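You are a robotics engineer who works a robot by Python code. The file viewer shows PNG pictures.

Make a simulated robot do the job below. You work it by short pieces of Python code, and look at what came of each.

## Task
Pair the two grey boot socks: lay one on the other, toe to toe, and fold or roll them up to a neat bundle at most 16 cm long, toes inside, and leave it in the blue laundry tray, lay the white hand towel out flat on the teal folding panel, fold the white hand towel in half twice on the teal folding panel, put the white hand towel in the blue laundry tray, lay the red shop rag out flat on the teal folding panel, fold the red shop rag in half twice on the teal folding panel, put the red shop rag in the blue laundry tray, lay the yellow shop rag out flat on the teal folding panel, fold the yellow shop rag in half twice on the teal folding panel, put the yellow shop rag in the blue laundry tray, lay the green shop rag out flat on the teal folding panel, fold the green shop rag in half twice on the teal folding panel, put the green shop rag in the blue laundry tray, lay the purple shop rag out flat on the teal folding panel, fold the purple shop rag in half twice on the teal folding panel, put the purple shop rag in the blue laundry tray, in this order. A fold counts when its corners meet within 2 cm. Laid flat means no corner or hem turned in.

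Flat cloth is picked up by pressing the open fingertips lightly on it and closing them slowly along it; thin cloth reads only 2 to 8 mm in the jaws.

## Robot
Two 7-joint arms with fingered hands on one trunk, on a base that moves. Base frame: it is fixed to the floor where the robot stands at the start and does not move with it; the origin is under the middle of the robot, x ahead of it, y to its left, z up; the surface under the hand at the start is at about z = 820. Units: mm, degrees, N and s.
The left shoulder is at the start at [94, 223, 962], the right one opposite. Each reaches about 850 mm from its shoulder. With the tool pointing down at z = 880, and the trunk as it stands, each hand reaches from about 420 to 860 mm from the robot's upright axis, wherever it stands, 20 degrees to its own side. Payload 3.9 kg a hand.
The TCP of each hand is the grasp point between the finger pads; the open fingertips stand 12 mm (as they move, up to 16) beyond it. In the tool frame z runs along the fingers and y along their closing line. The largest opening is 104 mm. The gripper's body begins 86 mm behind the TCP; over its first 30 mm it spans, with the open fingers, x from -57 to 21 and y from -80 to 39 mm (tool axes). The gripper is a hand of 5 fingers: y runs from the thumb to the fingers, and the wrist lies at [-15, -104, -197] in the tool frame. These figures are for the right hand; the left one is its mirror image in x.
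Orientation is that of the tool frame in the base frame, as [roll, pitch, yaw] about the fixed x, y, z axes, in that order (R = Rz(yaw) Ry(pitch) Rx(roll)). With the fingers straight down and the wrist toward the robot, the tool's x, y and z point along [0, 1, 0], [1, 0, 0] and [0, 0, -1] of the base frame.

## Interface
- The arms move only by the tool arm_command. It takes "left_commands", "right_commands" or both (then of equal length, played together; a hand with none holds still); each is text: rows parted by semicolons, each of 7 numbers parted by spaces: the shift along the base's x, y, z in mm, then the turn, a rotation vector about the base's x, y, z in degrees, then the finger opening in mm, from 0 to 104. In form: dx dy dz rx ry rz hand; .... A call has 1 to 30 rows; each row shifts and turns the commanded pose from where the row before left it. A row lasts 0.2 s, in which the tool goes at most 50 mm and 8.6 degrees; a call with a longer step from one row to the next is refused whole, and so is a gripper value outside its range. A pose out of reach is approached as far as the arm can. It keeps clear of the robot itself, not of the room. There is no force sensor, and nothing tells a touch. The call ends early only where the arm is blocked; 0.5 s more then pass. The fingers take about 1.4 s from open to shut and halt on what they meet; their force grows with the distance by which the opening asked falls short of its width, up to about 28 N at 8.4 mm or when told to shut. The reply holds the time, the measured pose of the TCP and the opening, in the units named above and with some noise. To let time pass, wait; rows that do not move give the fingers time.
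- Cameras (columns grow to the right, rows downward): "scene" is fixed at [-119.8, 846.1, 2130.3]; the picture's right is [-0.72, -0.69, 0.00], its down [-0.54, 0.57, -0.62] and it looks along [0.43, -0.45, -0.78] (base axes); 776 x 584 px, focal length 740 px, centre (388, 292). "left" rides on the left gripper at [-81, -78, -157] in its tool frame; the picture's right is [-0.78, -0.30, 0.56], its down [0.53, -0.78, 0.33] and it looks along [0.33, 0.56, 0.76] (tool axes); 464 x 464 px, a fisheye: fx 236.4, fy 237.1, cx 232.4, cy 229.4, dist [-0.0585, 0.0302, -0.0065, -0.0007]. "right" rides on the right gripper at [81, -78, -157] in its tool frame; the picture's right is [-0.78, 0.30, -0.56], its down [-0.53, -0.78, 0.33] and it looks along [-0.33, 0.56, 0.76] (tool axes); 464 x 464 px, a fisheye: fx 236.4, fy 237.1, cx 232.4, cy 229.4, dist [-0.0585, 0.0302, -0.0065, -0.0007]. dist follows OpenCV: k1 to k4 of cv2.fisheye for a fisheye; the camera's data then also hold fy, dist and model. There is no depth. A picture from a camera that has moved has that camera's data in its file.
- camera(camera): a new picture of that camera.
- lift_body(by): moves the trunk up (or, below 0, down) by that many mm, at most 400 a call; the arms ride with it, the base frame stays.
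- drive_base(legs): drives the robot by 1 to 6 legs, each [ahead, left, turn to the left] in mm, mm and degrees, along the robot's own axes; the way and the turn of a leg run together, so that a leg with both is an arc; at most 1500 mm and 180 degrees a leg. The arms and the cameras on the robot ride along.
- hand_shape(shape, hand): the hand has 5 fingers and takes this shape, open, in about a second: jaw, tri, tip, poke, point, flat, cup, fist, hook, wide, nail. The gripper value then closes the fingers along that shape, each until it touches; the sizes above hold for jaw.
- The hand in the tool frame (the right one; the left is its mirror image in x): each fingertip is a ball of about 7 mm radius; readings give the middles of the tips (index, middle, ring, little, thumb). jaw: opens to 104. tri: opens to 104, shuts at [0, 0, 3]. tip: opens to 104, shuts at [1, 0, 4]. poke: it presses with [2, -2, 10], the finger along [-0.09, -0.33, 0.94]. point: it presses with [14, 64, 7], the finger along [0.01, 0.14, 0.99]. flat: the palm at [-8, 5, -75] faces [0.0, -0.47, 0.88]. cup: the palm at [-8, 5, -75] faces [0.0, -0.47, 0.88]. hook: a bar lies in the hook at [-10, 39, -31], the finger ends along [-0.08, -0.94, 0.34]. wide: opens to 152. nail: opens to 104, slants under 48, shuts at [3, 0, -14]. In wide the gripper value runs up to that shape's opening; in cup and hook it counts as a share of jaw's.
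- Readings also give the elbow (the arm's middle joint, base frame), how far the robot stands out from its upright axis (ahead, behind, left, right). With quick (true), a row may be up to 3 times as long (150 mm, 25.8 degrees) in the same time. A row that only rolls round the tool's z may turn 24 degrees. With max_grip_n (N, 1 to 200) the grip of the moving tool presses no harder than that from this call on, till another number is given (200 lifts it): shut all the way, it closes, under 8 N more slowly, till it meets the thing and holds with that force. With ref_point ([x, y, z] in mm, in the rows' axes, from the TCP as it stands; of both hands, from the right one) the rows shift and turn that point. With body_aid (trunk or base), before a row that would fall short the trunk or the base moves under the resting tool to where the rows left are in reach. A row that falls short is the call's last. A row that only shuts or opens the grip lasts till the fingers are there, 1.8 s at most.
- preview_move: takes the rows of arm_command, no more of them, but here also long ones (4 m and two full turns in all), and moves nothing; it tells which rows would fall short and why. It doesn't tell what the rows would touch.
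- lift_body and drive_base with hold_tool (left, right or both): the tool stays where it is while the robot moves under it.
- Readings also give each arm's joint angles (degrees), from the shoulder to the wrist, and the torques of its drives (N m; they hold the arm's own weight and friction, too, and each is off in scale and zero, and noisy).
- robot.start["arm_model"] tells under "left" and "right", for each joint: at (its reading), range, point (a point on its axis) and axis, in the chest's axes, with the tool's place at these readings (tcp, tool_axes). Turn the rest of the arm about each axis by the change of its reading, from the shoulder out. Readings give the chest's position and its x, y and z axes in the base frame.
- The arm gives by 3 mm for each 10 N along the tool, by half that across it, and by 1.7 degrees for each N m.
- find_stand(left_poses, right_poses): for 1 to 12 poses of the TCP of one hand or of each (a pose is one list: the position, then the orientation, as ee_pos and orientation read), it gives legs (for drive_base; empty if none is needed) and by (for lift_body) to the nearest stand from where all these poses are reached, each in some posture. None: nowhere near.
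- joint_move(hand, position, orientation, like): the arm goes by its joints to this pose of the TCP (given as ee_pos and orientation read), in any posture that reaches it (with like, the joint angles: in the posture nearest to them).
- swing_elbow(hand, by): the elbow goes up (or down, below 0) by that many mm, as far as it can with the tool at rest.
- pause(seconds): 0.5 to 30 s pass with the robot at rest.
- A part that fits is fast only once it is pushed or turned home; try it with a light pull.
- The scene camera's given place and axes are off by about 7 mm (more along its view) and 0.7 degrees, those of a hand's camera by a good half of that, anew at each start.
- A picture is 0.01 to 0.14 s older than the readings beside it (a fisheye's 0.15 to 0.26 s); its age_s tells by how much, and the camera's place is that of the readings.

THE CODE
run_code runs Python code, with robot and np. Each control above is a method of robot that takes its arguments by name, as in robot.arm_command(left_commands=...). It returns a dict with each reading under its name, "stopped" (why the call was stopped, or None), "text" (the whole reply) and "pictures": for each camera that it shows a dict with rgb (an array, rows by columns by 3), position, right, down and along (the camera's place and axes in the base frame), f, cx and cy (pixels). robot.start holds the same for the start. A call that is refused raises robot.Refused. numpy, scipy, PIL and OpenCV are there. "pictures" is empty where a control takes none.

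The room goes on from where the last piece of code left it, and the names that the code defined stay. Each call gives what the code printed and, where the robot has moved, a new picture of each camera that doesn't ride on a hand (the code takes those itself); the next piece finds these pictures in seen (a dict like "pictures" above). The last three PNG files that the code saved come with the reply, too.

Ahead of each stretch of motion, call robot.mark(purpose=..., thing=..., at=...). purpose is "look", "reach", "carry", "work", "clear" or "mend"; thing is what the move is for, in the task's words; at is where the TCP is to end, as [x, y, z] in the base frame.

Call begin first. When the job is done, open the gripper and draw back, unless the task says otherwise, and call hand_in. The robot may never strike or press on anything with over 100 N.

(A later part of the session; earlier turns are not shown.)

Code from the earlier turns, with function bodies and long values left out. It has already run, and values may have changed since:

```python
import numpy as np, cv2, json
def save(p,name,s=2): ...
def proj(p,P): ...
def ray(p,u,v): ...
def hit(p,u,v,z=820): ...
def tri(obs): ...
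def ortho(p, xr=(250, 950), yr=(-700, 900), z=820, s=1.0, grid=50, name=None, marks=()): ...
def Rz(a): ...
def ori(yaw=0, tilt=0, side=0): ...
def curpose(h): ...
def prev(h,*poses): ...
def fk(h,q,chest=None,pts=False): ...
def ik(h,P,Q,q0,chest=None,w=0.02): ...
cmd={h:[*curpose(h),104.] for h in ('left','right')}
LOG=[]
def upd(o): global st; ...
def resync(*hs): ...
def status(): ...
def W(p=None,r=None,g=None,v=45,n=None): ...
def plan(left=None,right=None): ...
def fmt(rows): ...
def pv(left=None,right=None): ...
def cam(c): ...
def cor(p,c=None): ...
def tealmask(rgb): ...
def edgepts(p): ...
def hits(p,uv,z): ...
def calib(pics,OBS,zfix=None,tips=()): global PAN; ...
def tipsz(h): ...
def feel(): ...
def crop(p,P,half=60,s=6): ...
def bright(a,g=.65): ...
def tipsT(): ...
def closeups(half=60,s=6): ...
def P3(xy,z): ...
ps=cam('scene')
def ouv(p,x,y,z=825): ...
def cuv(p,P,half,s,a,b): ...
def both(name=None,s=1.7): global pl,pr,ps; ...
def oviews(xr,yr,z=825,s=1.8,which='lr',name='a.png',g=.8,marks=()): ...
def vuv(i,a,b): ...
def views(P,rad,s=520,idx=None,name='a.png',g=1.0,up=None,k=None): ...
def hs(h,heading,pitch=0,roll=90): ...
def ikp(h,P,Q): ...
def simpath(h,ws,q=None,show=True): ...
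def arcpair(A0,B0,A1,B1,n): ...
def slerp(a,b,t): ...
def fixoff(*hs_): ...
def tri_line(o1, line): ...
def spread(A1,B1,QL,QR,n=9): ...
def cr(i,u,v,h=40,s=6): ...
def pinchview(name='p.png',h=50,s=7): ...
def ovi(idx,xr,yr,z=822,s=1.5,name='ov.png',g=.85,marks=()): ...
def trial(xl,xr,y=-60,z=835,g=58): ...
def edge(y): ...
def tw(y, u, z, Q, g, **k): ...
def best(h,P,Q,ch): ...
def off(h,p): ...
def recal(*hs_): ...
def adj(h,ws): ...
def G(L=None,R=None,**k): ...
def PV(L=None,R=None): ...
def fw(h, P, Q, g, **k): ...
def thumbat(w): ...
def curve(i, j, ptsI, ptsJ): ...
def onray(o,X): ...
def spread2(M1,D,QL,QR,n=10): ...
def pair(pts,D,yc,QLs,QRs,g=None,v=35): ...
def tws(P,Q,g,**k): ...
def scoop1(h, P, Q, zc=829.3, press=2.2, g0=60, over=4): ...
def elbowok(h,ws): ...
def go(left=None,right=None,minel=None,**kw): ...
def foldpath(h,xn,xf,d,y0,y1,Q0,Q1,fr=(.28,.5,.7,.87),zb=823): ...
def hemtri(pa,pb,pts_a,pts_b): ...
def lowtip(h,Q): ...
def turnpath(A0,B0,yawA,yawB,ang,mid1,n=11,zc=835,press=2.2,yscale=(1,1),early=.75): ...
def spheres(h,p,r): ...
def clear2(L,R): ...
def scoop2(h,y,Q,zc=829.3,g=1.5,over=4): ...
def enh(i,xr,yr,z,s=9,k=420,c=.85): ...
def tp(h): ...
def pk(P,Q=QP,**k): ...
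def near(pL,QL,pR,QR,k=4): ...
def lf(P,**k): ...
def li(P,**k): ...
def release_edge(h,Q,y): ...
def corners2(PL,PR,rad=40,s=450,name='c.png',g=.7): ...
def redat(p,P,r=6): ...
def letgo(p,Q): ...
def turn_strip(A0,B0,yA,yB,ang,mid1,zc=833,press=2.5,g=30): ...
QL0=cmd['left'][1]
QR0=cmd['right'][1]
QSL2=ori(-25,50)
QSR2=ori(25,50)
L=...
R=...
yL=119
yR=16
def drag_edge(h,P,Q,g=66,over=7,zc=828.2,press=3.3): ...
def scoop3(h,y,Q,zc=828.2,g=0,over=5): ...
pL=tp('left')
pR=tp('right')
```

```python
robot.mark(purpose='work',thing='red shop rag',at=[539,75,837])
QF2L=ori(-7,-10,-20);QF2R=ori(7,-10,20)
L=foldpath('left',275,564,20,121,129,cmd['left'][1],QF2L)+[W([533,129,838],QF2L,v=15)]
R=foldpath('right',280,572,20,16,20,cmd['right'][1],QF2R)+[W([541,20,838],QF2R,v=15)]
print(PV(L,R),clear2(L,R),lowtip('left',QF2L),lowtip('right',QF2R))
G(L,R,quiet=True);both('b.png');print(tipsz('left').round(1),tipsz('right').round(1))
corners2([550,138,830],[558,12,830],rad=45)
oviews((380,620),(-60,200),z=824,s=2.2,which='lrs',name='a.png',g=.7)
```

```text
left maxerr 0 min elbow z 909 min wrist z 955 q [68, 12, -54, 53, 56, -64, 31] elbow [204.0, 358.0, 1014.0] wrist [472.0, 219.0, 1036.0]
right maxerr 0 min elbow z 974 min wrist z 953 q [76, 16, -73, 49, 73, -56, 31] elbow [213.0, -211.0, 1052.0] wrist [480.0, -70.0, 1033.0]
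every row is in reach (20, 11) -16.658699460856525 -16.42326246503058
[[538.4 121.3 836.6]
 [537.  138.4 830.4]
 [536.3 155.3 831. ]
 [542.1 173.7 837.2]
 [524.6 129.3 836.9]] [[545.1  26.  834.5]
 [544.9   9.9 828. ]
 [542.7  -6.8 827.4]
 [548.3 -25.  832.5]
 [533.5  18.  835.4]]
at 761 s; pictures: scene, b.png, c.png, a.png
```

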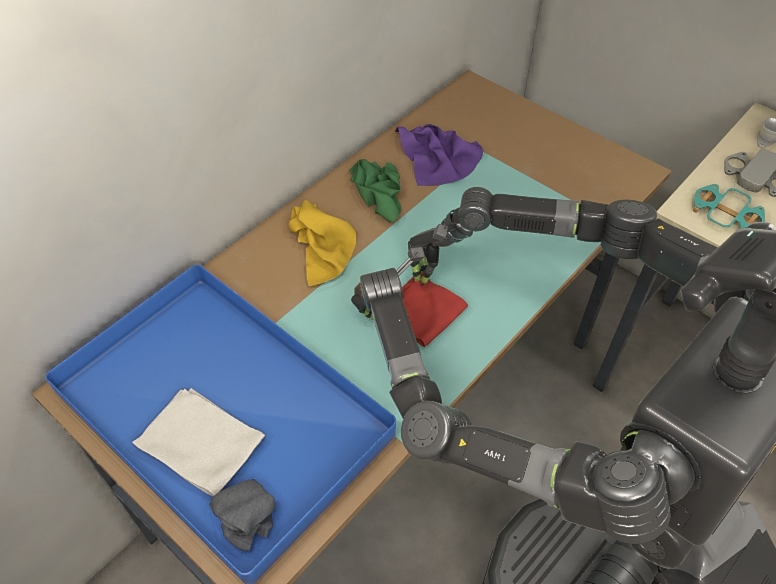

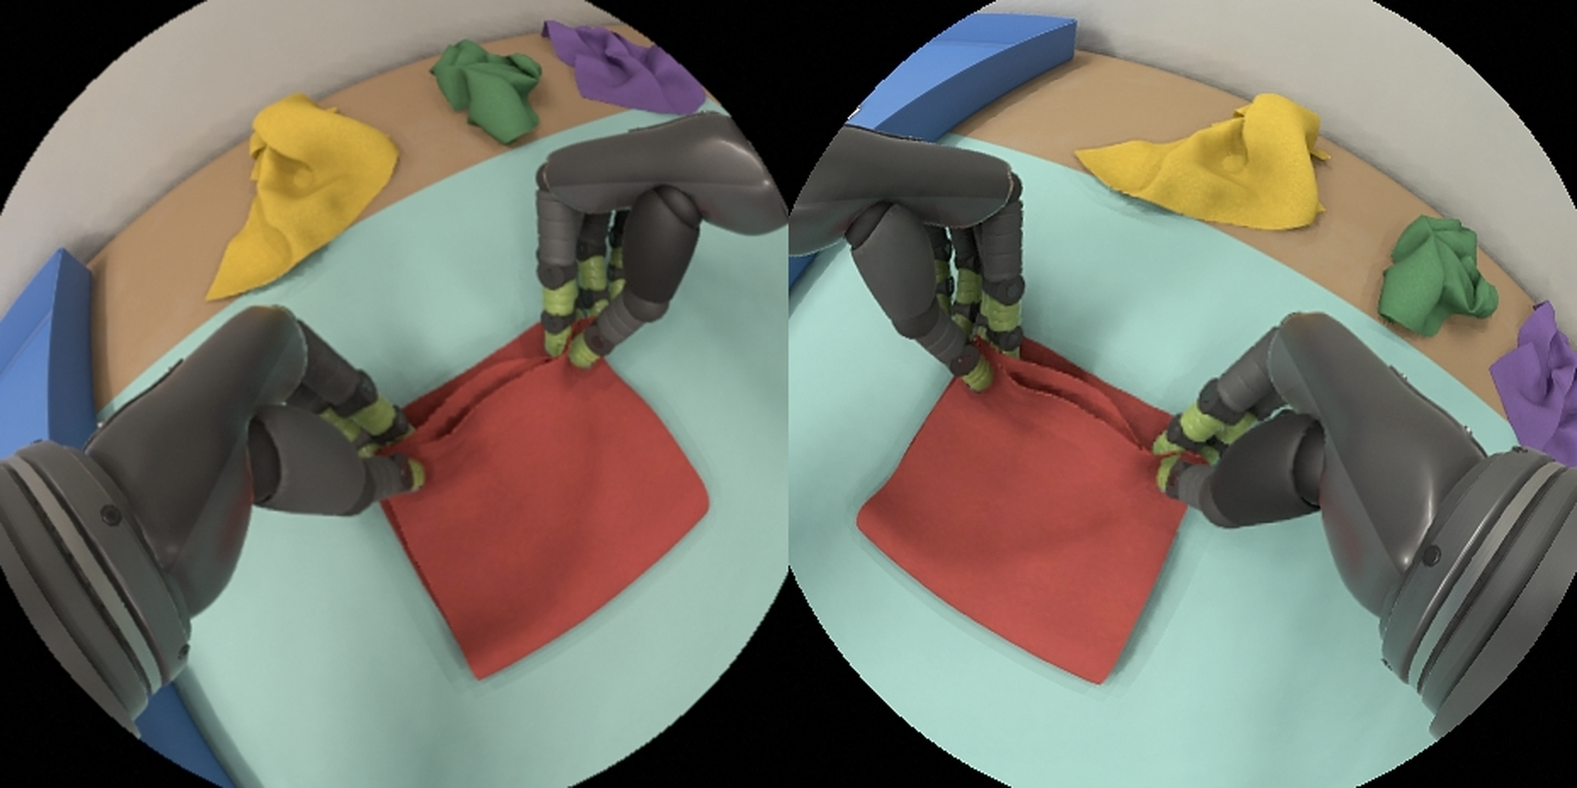

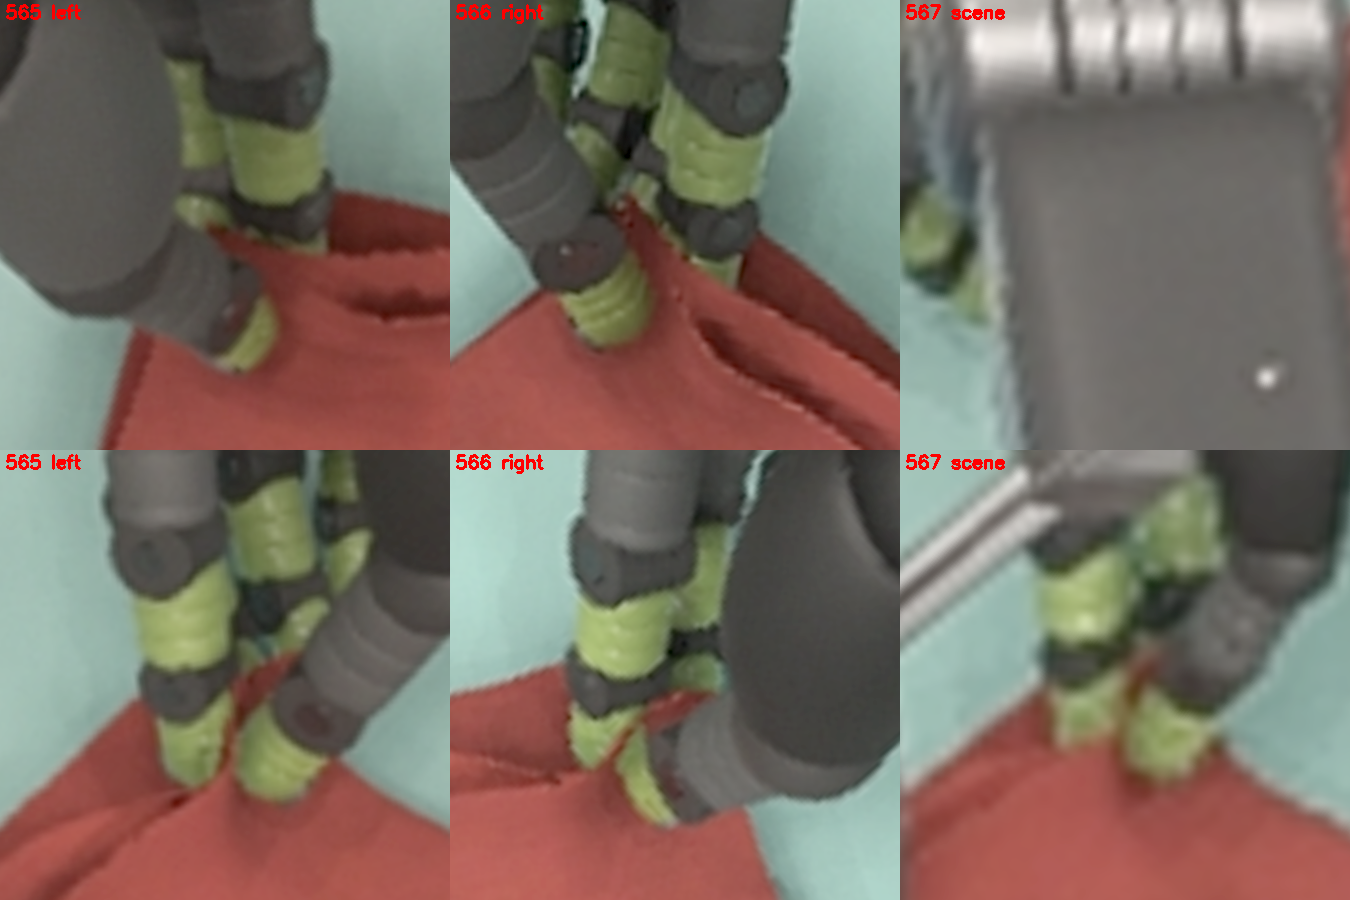

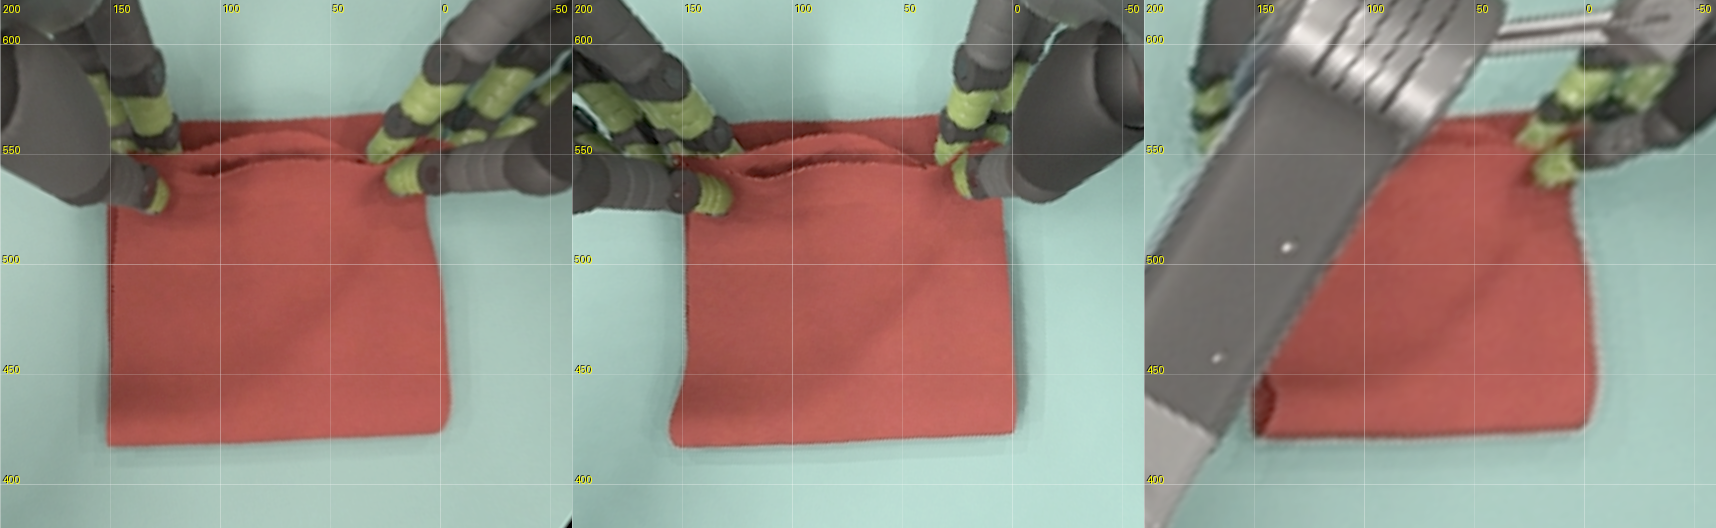

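```python
robot.mark(purpose='clear',thing='red shop rag',at=[540,75,880])
pL=tp('left')+[1,0,0];pR=tp('right')+[0,-1.5,2]
def letgo2(p,Q,sg): return [W(p+[2,0,2],Q,14,n=2),W(p+[4,sg*3,14],Q,30,n=2),W(p+[0,sg*18,45],Q,30,n=2)]
G(letgo2(pL,QF2L,1),letgo2(pR,QF2R,-1),quiet=True);recal();both('b.png')
corners2([555,143,826],[560,8,826],rad=35,g=.6)
oviews((380,620),(-60,200),z=824,s=2.2,which='lrs',name='a.png',g=.7)
```

```text
at 764 s; pictures: scene, b.png, c.png, a.png
```

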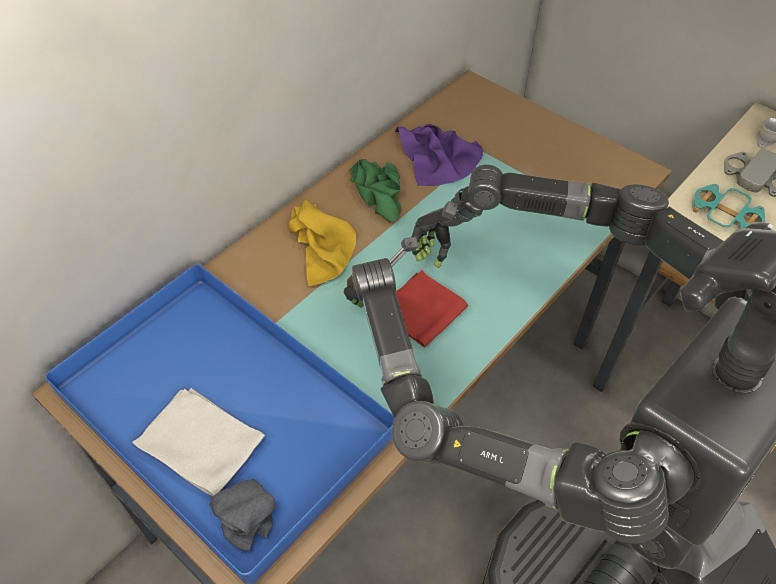

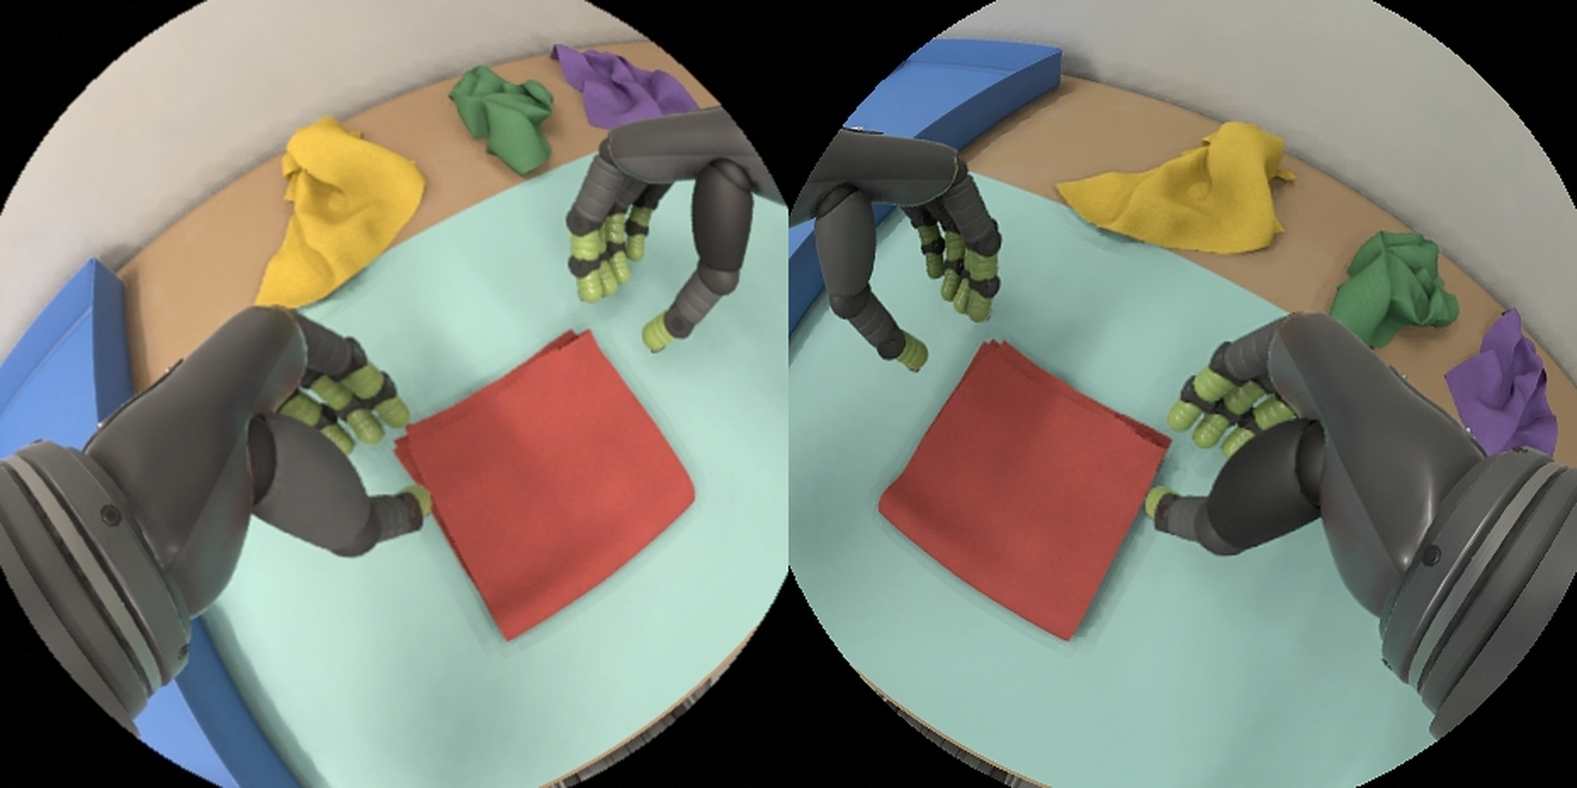

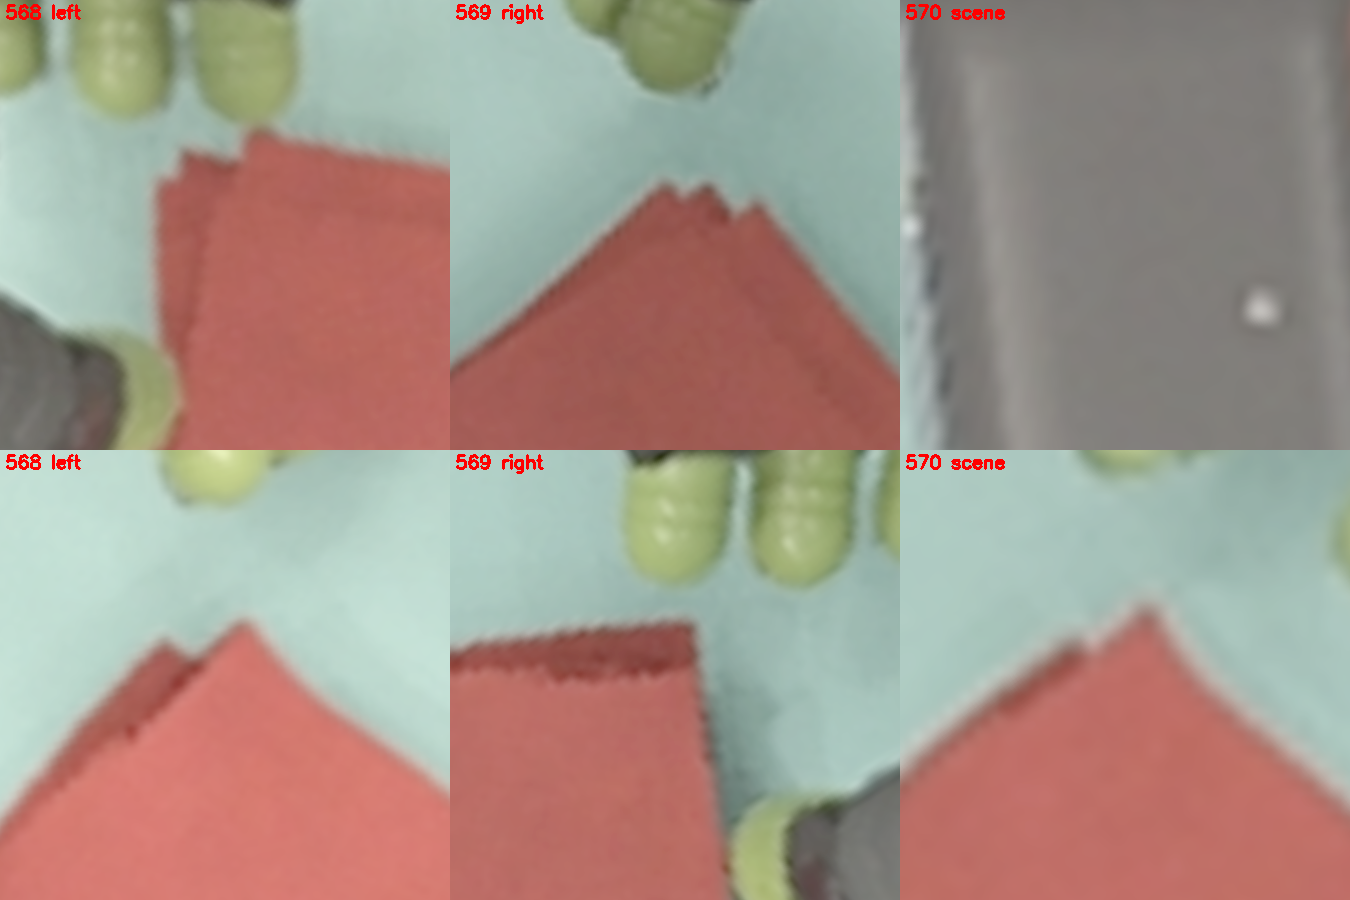

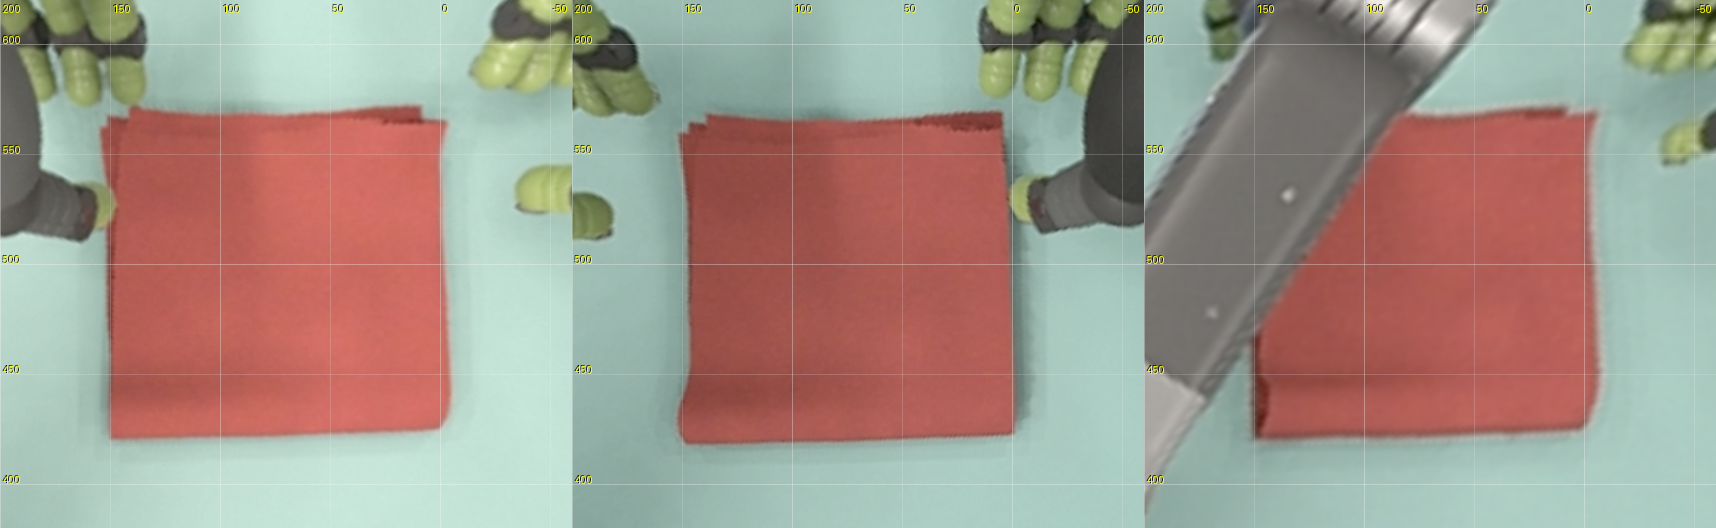

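```python
upd(robot.pause(seconds=1.0))
robot.mark(purpose='reach',thing='red shop rag',at=[388,146,832])
def turn_packet(C0,C1,y0,ang,g=76,z=831.8,n=14):
    C0=np.array(C0,float);C1=np.array(C1,float)
    a=[W([C0[0]+15,C0[1]+35,885],ori(y0*.55,-3,-8),(g+30)/2,n=6),W([C0[0],C0[1],856],ori(y0,.3),g,n=5)]
    b=[W([C0[0],C0[1],839],ori(y0,.3),n=2),W([C0[0],C0[1],z],ori(y0,.3),n=2)]
    c=[W([*(C0+(C1-C0)*t),z],ori(y0+ang*t,.3),n=1) for t in np.arange(1,n+1)/n]
    return a,b,c
a,b,c=turn_packet((495,78),(392,150),-82,110)
R=[W([500,-90,925],ori(10,5,8),40,n=4),W([470,-170,950],ori(10,20),50,n=4)]
print(PV(a+b+c,R),clear2(a+b+c,R))
```

```text
left maxerr 0 min elbow z 921 min wrist z 1029 q [48, 12, -53, 98, 6, -108, 75] elbow [146.0, 356.0, 921.0] wrist [292.0, 114.0, 1029.0]
right maxerr 0 min elbow z 1080 min wrist z 1089 q [76, 60, -75, 106, 41, -48, 50] elbow [82.0, -413.0, 1091.0] wrist [309.0, -214.0, 1098.0]
every row is in reach (65, 0)
at 765 s; pictures: scene
```

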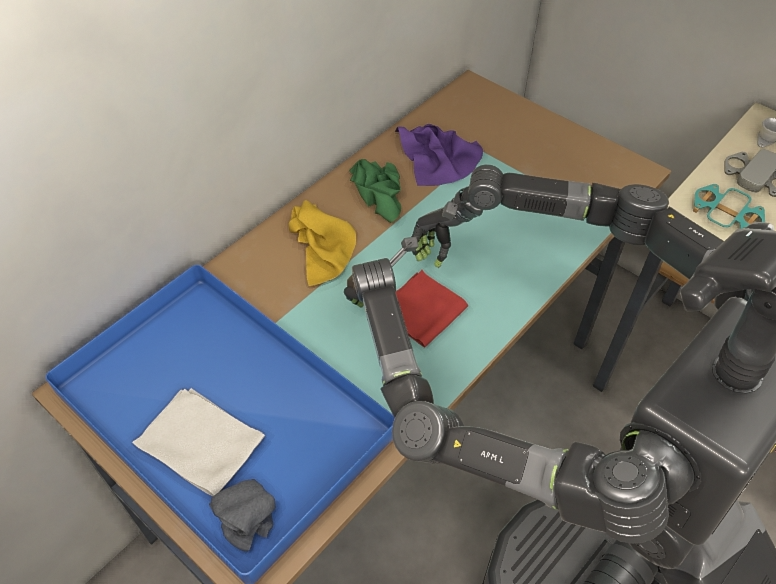

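```python
G(a,R,quiet=True);recal();G(b,None,quiet=True);feel();print(tp('left'));both('b.png')
```

```text
left cmdz 832.9 z 833.8 tips [823.3 823.1 826.4 840.4 824.1] gap 73.7 tq [18.65, -0.97, 3.49, 4.54, 0.47, 0.44, 0.02]
right cmdz 948.3 z 949.4 tips [949.2 949.3 953.3 965.1 928.5] gap 49.6 tq [12.14, 3.4, 8.49, 1.02, -0.63, 0.56, -0.04]
[495.   78.  831.8]
at 769 s; pictures: scene, b.png
```

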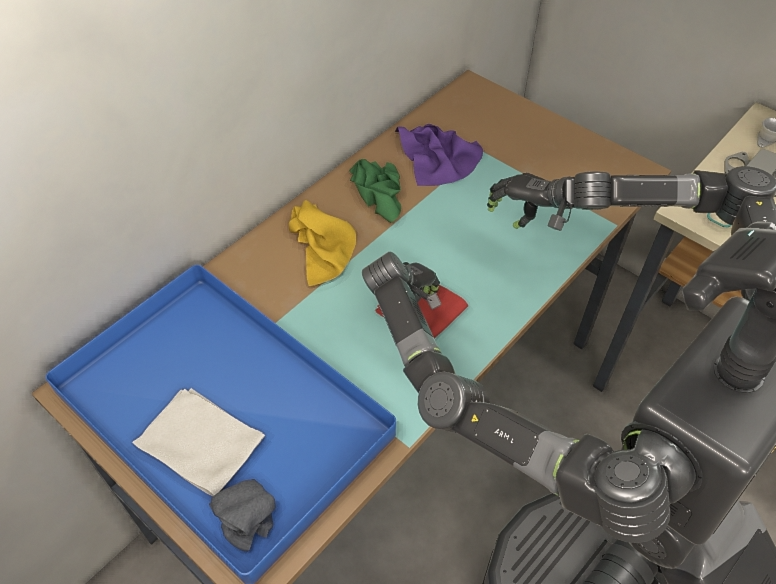

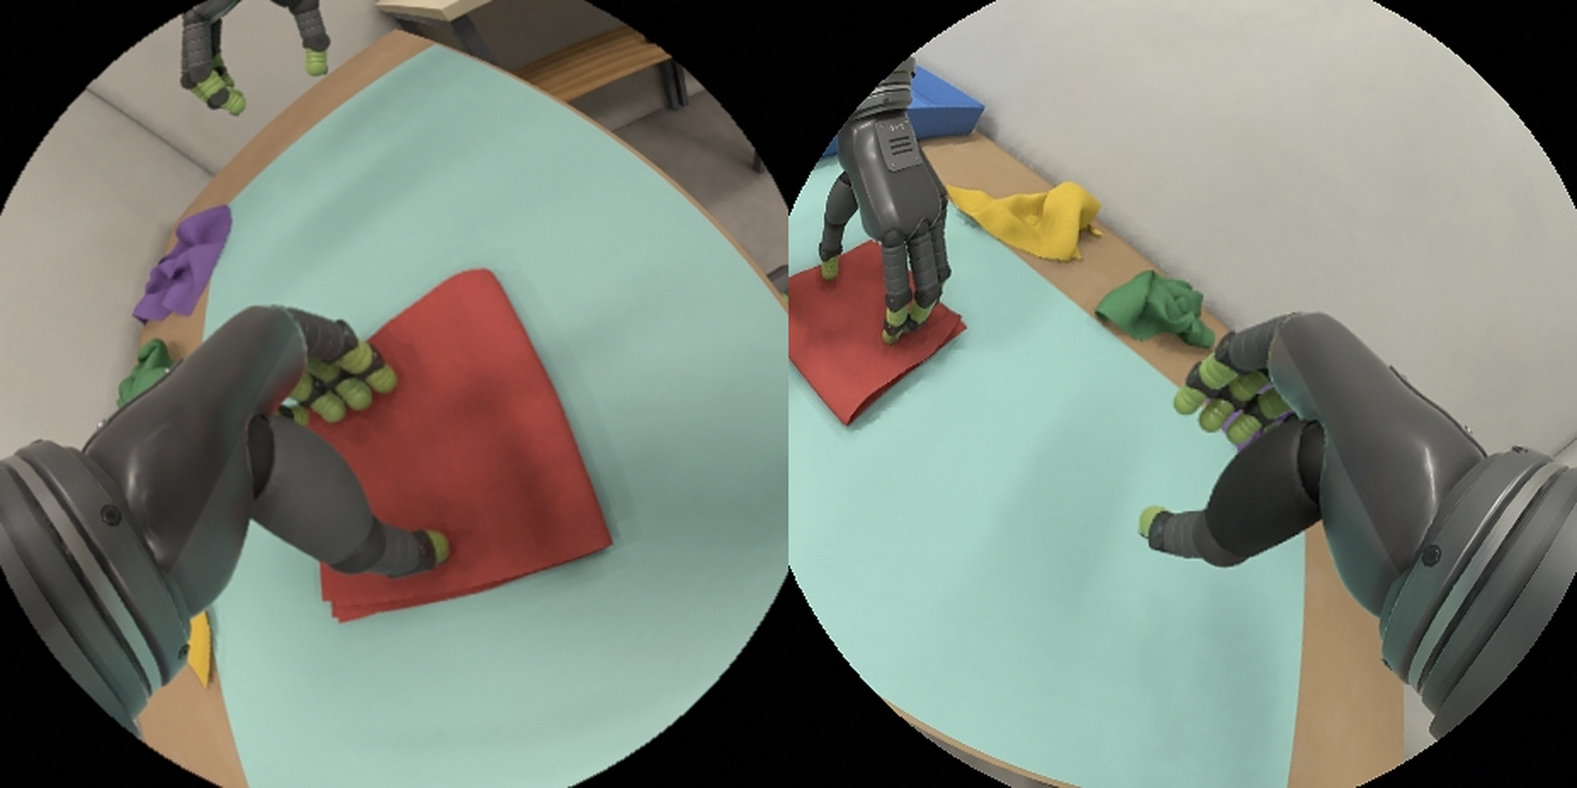

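```python
robot.mark(purpose='carry',thing='red shop rag',at=[392,150,831])
C0=np.array([495,78.]);C1=np.array([392,150.])
c=[W([*C0,830.6],ori(-82,.9),n=1)]+[W([*(C0+(C1-C0)*t),830.6],ori(-82+110*t,.9),n=1) for t in np.arange(1,15)/14]
G(c,None,quiet=True);feel();print(tp('left'));both('b.png')
oviews((270,520),(20,280),z=824,s=2.2,which='lrs',name='a.png',g=.7)
```

```text
left cmdz 830.7 z 834.2 tips [824.3 824.  827.3 842.7 823.4] gap 74.5 tq [11.79, -1.21, 3.09, 3.04, -0.03, -0.16, -0.1]
right cmdz 948.3 z 949.3 tips [949.1 949.2 953.2 965.  928.4] gap 49.6 tq [11.93, 2.76, 8.32, 0.94, -0.65, 0.44, -0.03]
[392.  150.  830.6]
at 773 s; pictures: scene, b.png, a.png
```

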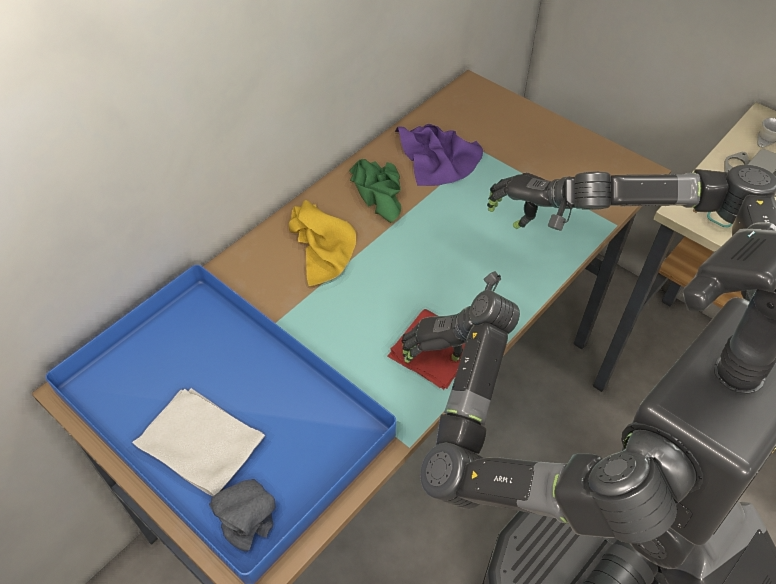

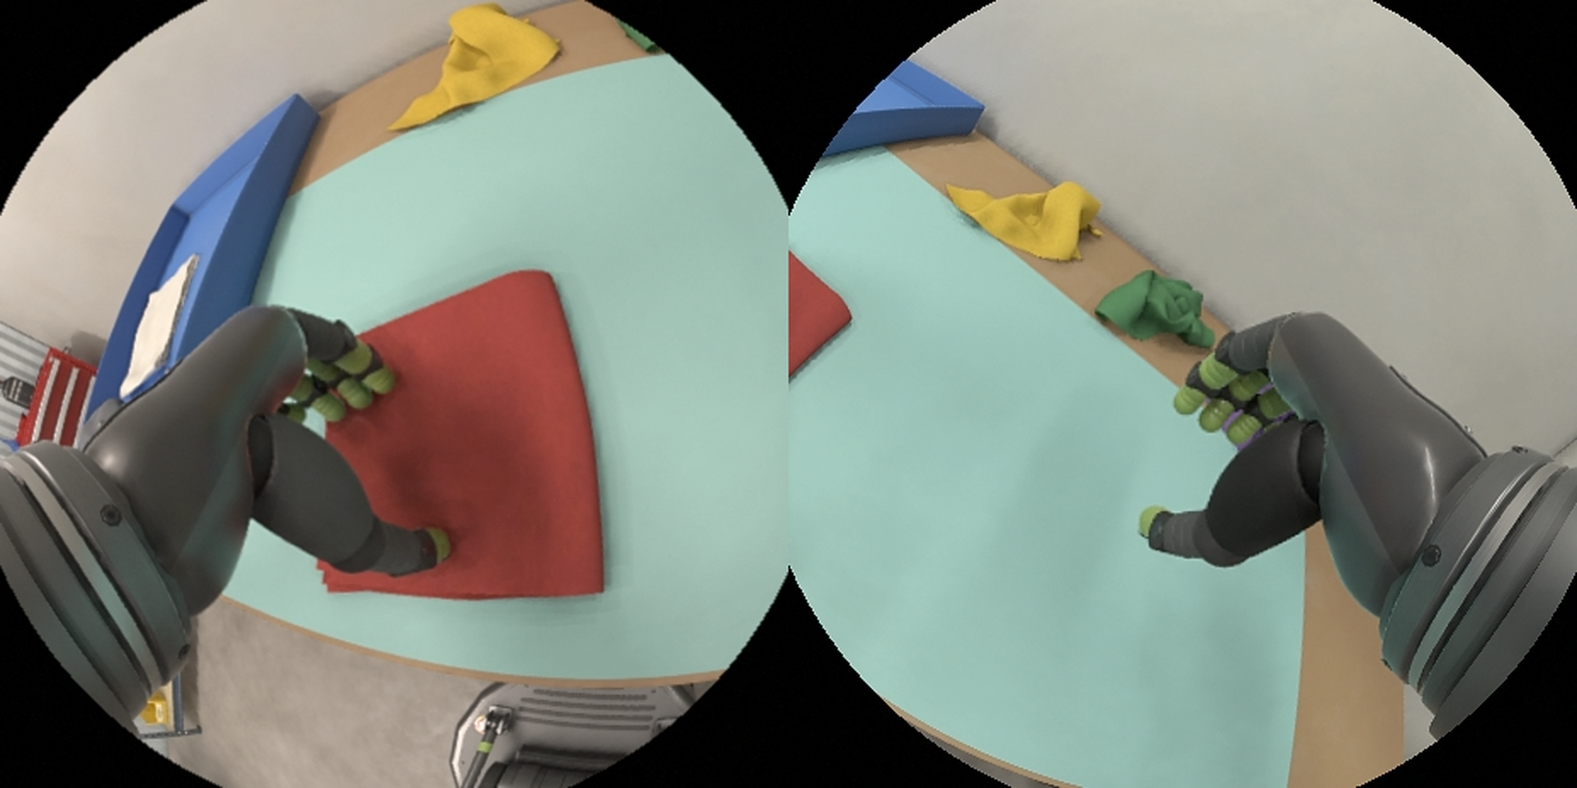

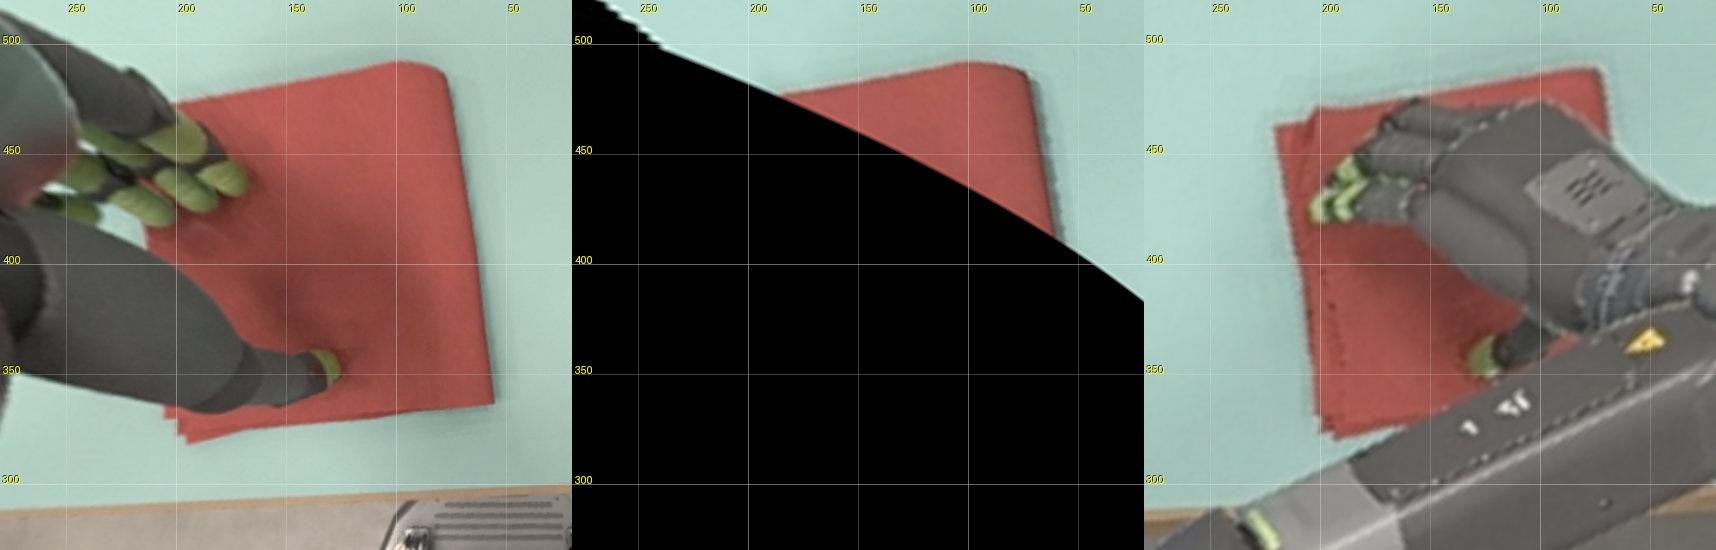

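```python
pL=tp('left')+[-23,0,0];Q0=cmd['left'][1]
G([W(pL,Q0,n=2)],None,quiet=True)
robot.mark(purpose='reach',thing='red shop rag',at=[285,180,833])
QSC=ori(-32,50);yL=178
L=[W(pL+[0,3,28],Q0,n=2),fw('left',[345,185,897],ori(-5,22),66,n=5),fw('left',[edge(yL)+30,yL+3,884],ori(-27,43),72,n=4),fw('left',[edge(yL)+36,yL,854],QSC,76,n=2)]
print([thumbat(w) for w in L[1:]],edge(205));print(PV(L,None))
G(L,None,quiet=True);recal();both();print(tipsz('left').round(1)[:2])
oviews((270,520),(20,280),z=824,s=2.2,which='s',name='a.png',g=.7)
views([305,190,826],40,s=600,name='c.png',g=.65,k=3)
```

```text
[array([270.8, 189. , 867.3]), array([261.3, 207.4, 825.6]), array([274.1, 206.7, 785.2])] 287.365
left maxerr 0 min elbow z 928 min wrist z 868 q [19, 57, -63, 121, -70, -31, 113] elbow [-32.0, 568.0, 957.0] wrist [119.0, 321.0, 868.0]
every row is in reach
[[318.  170.6 852.5]
 [327.4 185.7 853. ]]
at 777 s; pictures: scene, a.png, c.png
```

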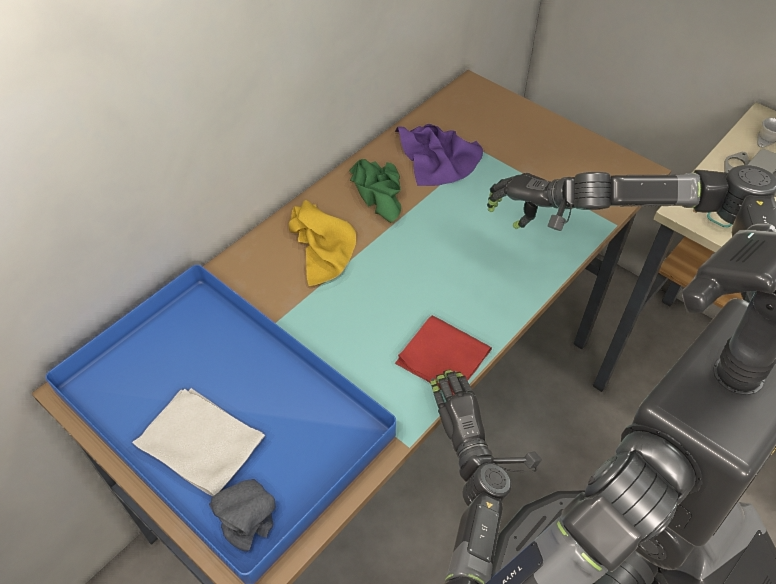

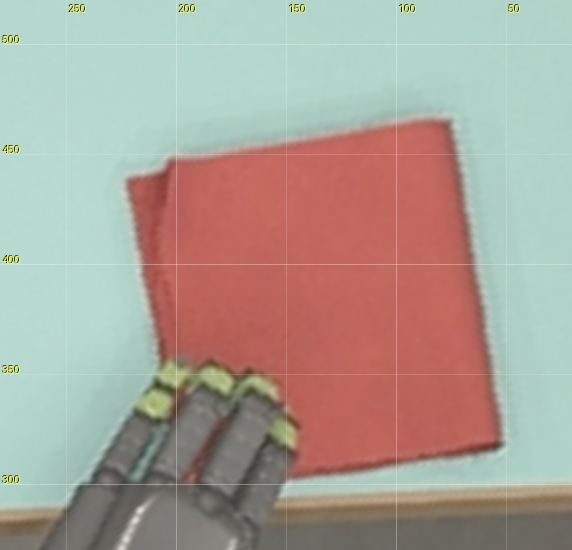

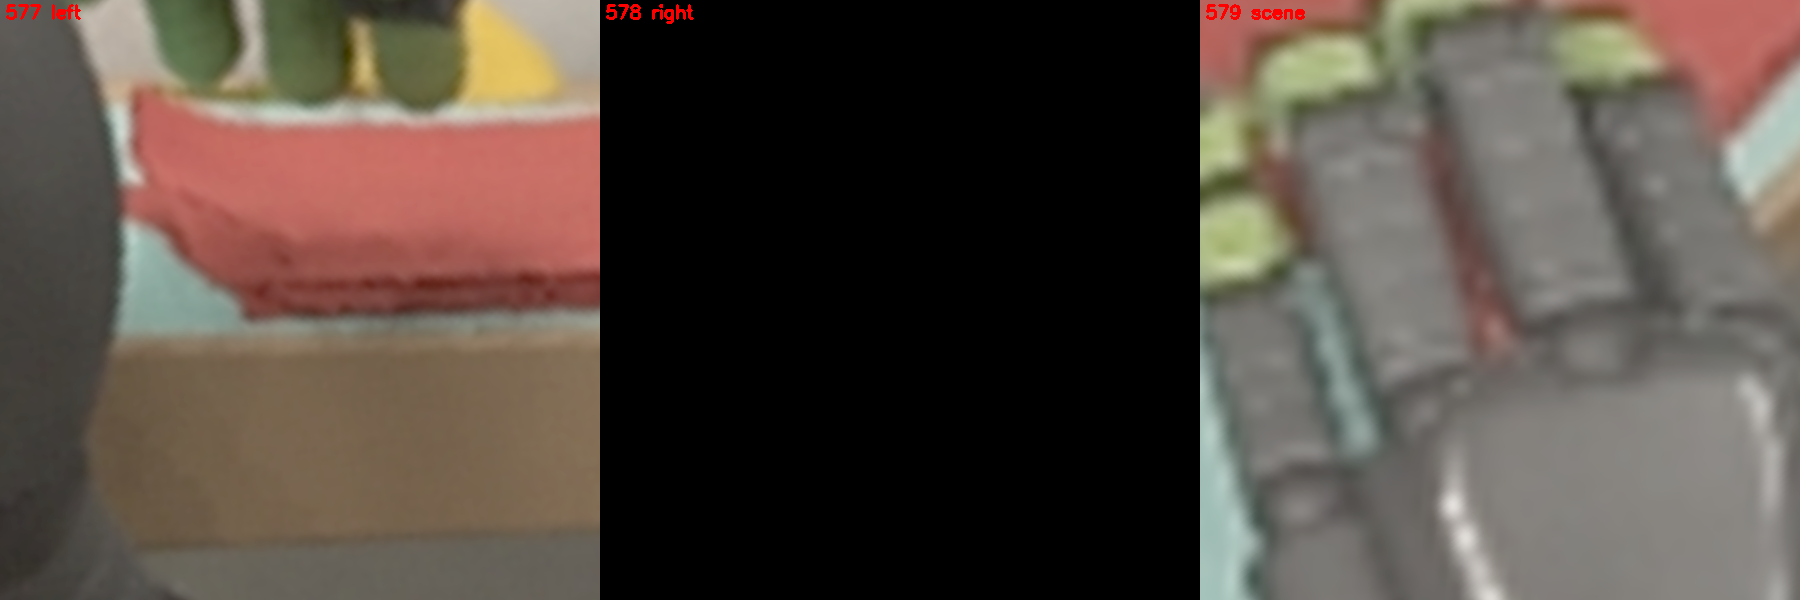

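```python
p=cor(ps);u,v=proj(p,np.array([448,203,824.]));print(tri([vuv(577,137,90),(p,u,v)]))
yL=176
G(drag_edge('left',(326,yL),QSC,g=76,over=6.5,zc=830,press=3.5),None,quiet=True);both();print(tipsz('left').round(1)[:2],edge(yL))
views([285,183,824],40,s=600,idx=[len(LOG)-3,len(LOG)-1],name='c.png',g=.6,k=2)
```

```text
(array([439.2, 210.8, 844.9]), [2.1, 2.1])
[[292.3 170.7 829.2]
 [301.8 185.6 828.6]] 288.728
at 779 s; pictures: scene, c.png
```

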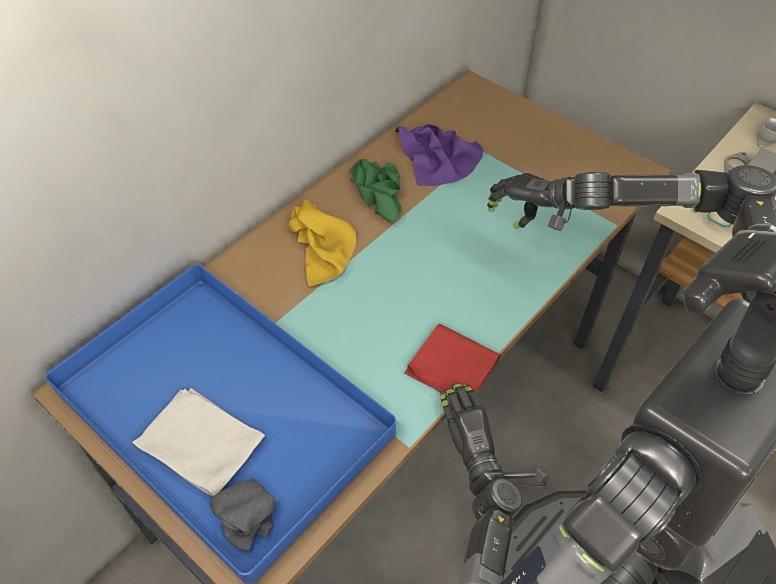

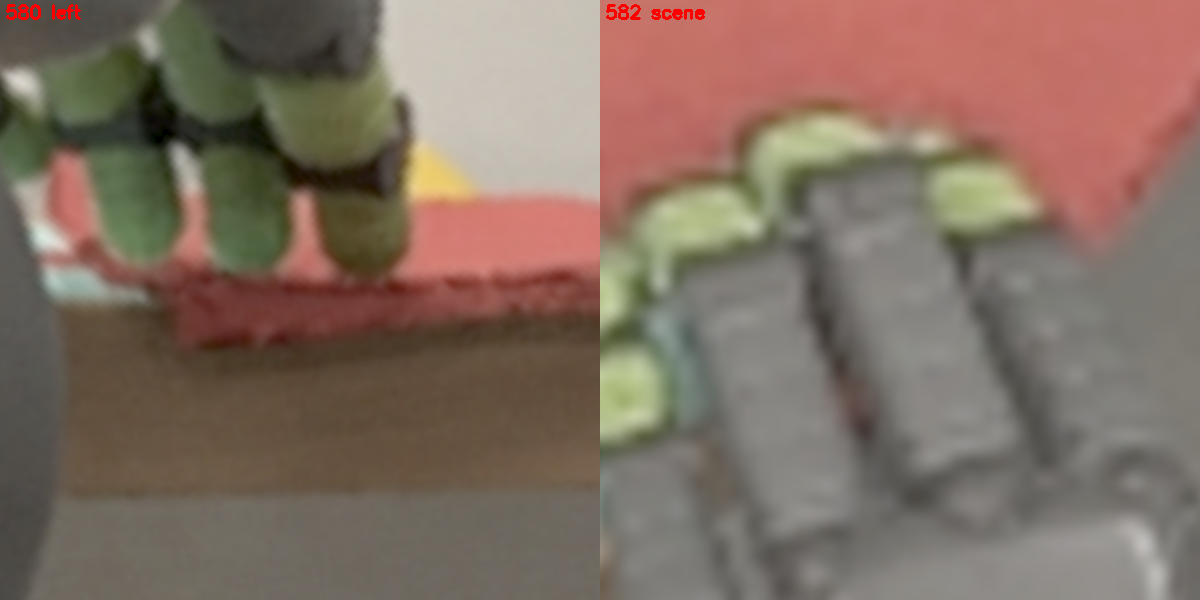

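```python
G(scoop3('left',yL,QSC,over=6,zc=830),None,quiet=True,max_grip_n=12)
robot.mark(purpose='carry',thing='red shop rag',at=[400,500,845])
pL=tp('left')
G([W(pL+[18,-8,34],ori(-32,45),n=2)],None,quiet=True);tipsT();status();both('b.png')
views(tp('left')+[10,-5,-10],45,s=600,idx=[len(LOG)-3,len(LOG)-1],name='c.png',g=.55,k=2)
```

```text
[[-6.0, 3.9, 3.4], [10.9, 3.6, 4.8], [28.0, 1.1, 0.9], [43.1, 2.1, -11.0], [0.2, -11.6, 3.8]] [[6.0, 31.7, 4.2], [-11.5, 31.5, 4.1], [-26.9, 32.1, 0.0], [-42.0, 34.6, -11.6], [-0.1, -33.4, 2.7]]
left [300.8 168.  866.5] err [ 1.6 -1.7 -1.3] ang 0.3 gap 0.0 elbow [6.0, 568.0, 969.0] q [30, 56, -68, 130, -38, -37, 87]
right [ 468.5 -169.5  948.2] err [ 0.1 -0.1 -0.1] ang 0.3 gap 49.6 elbow [81.0, -412.0, 1096.0] q [77, 60, -77, 106, 41, -48, 51]
at 783 s; pictures: scene, b.png, c.png
```

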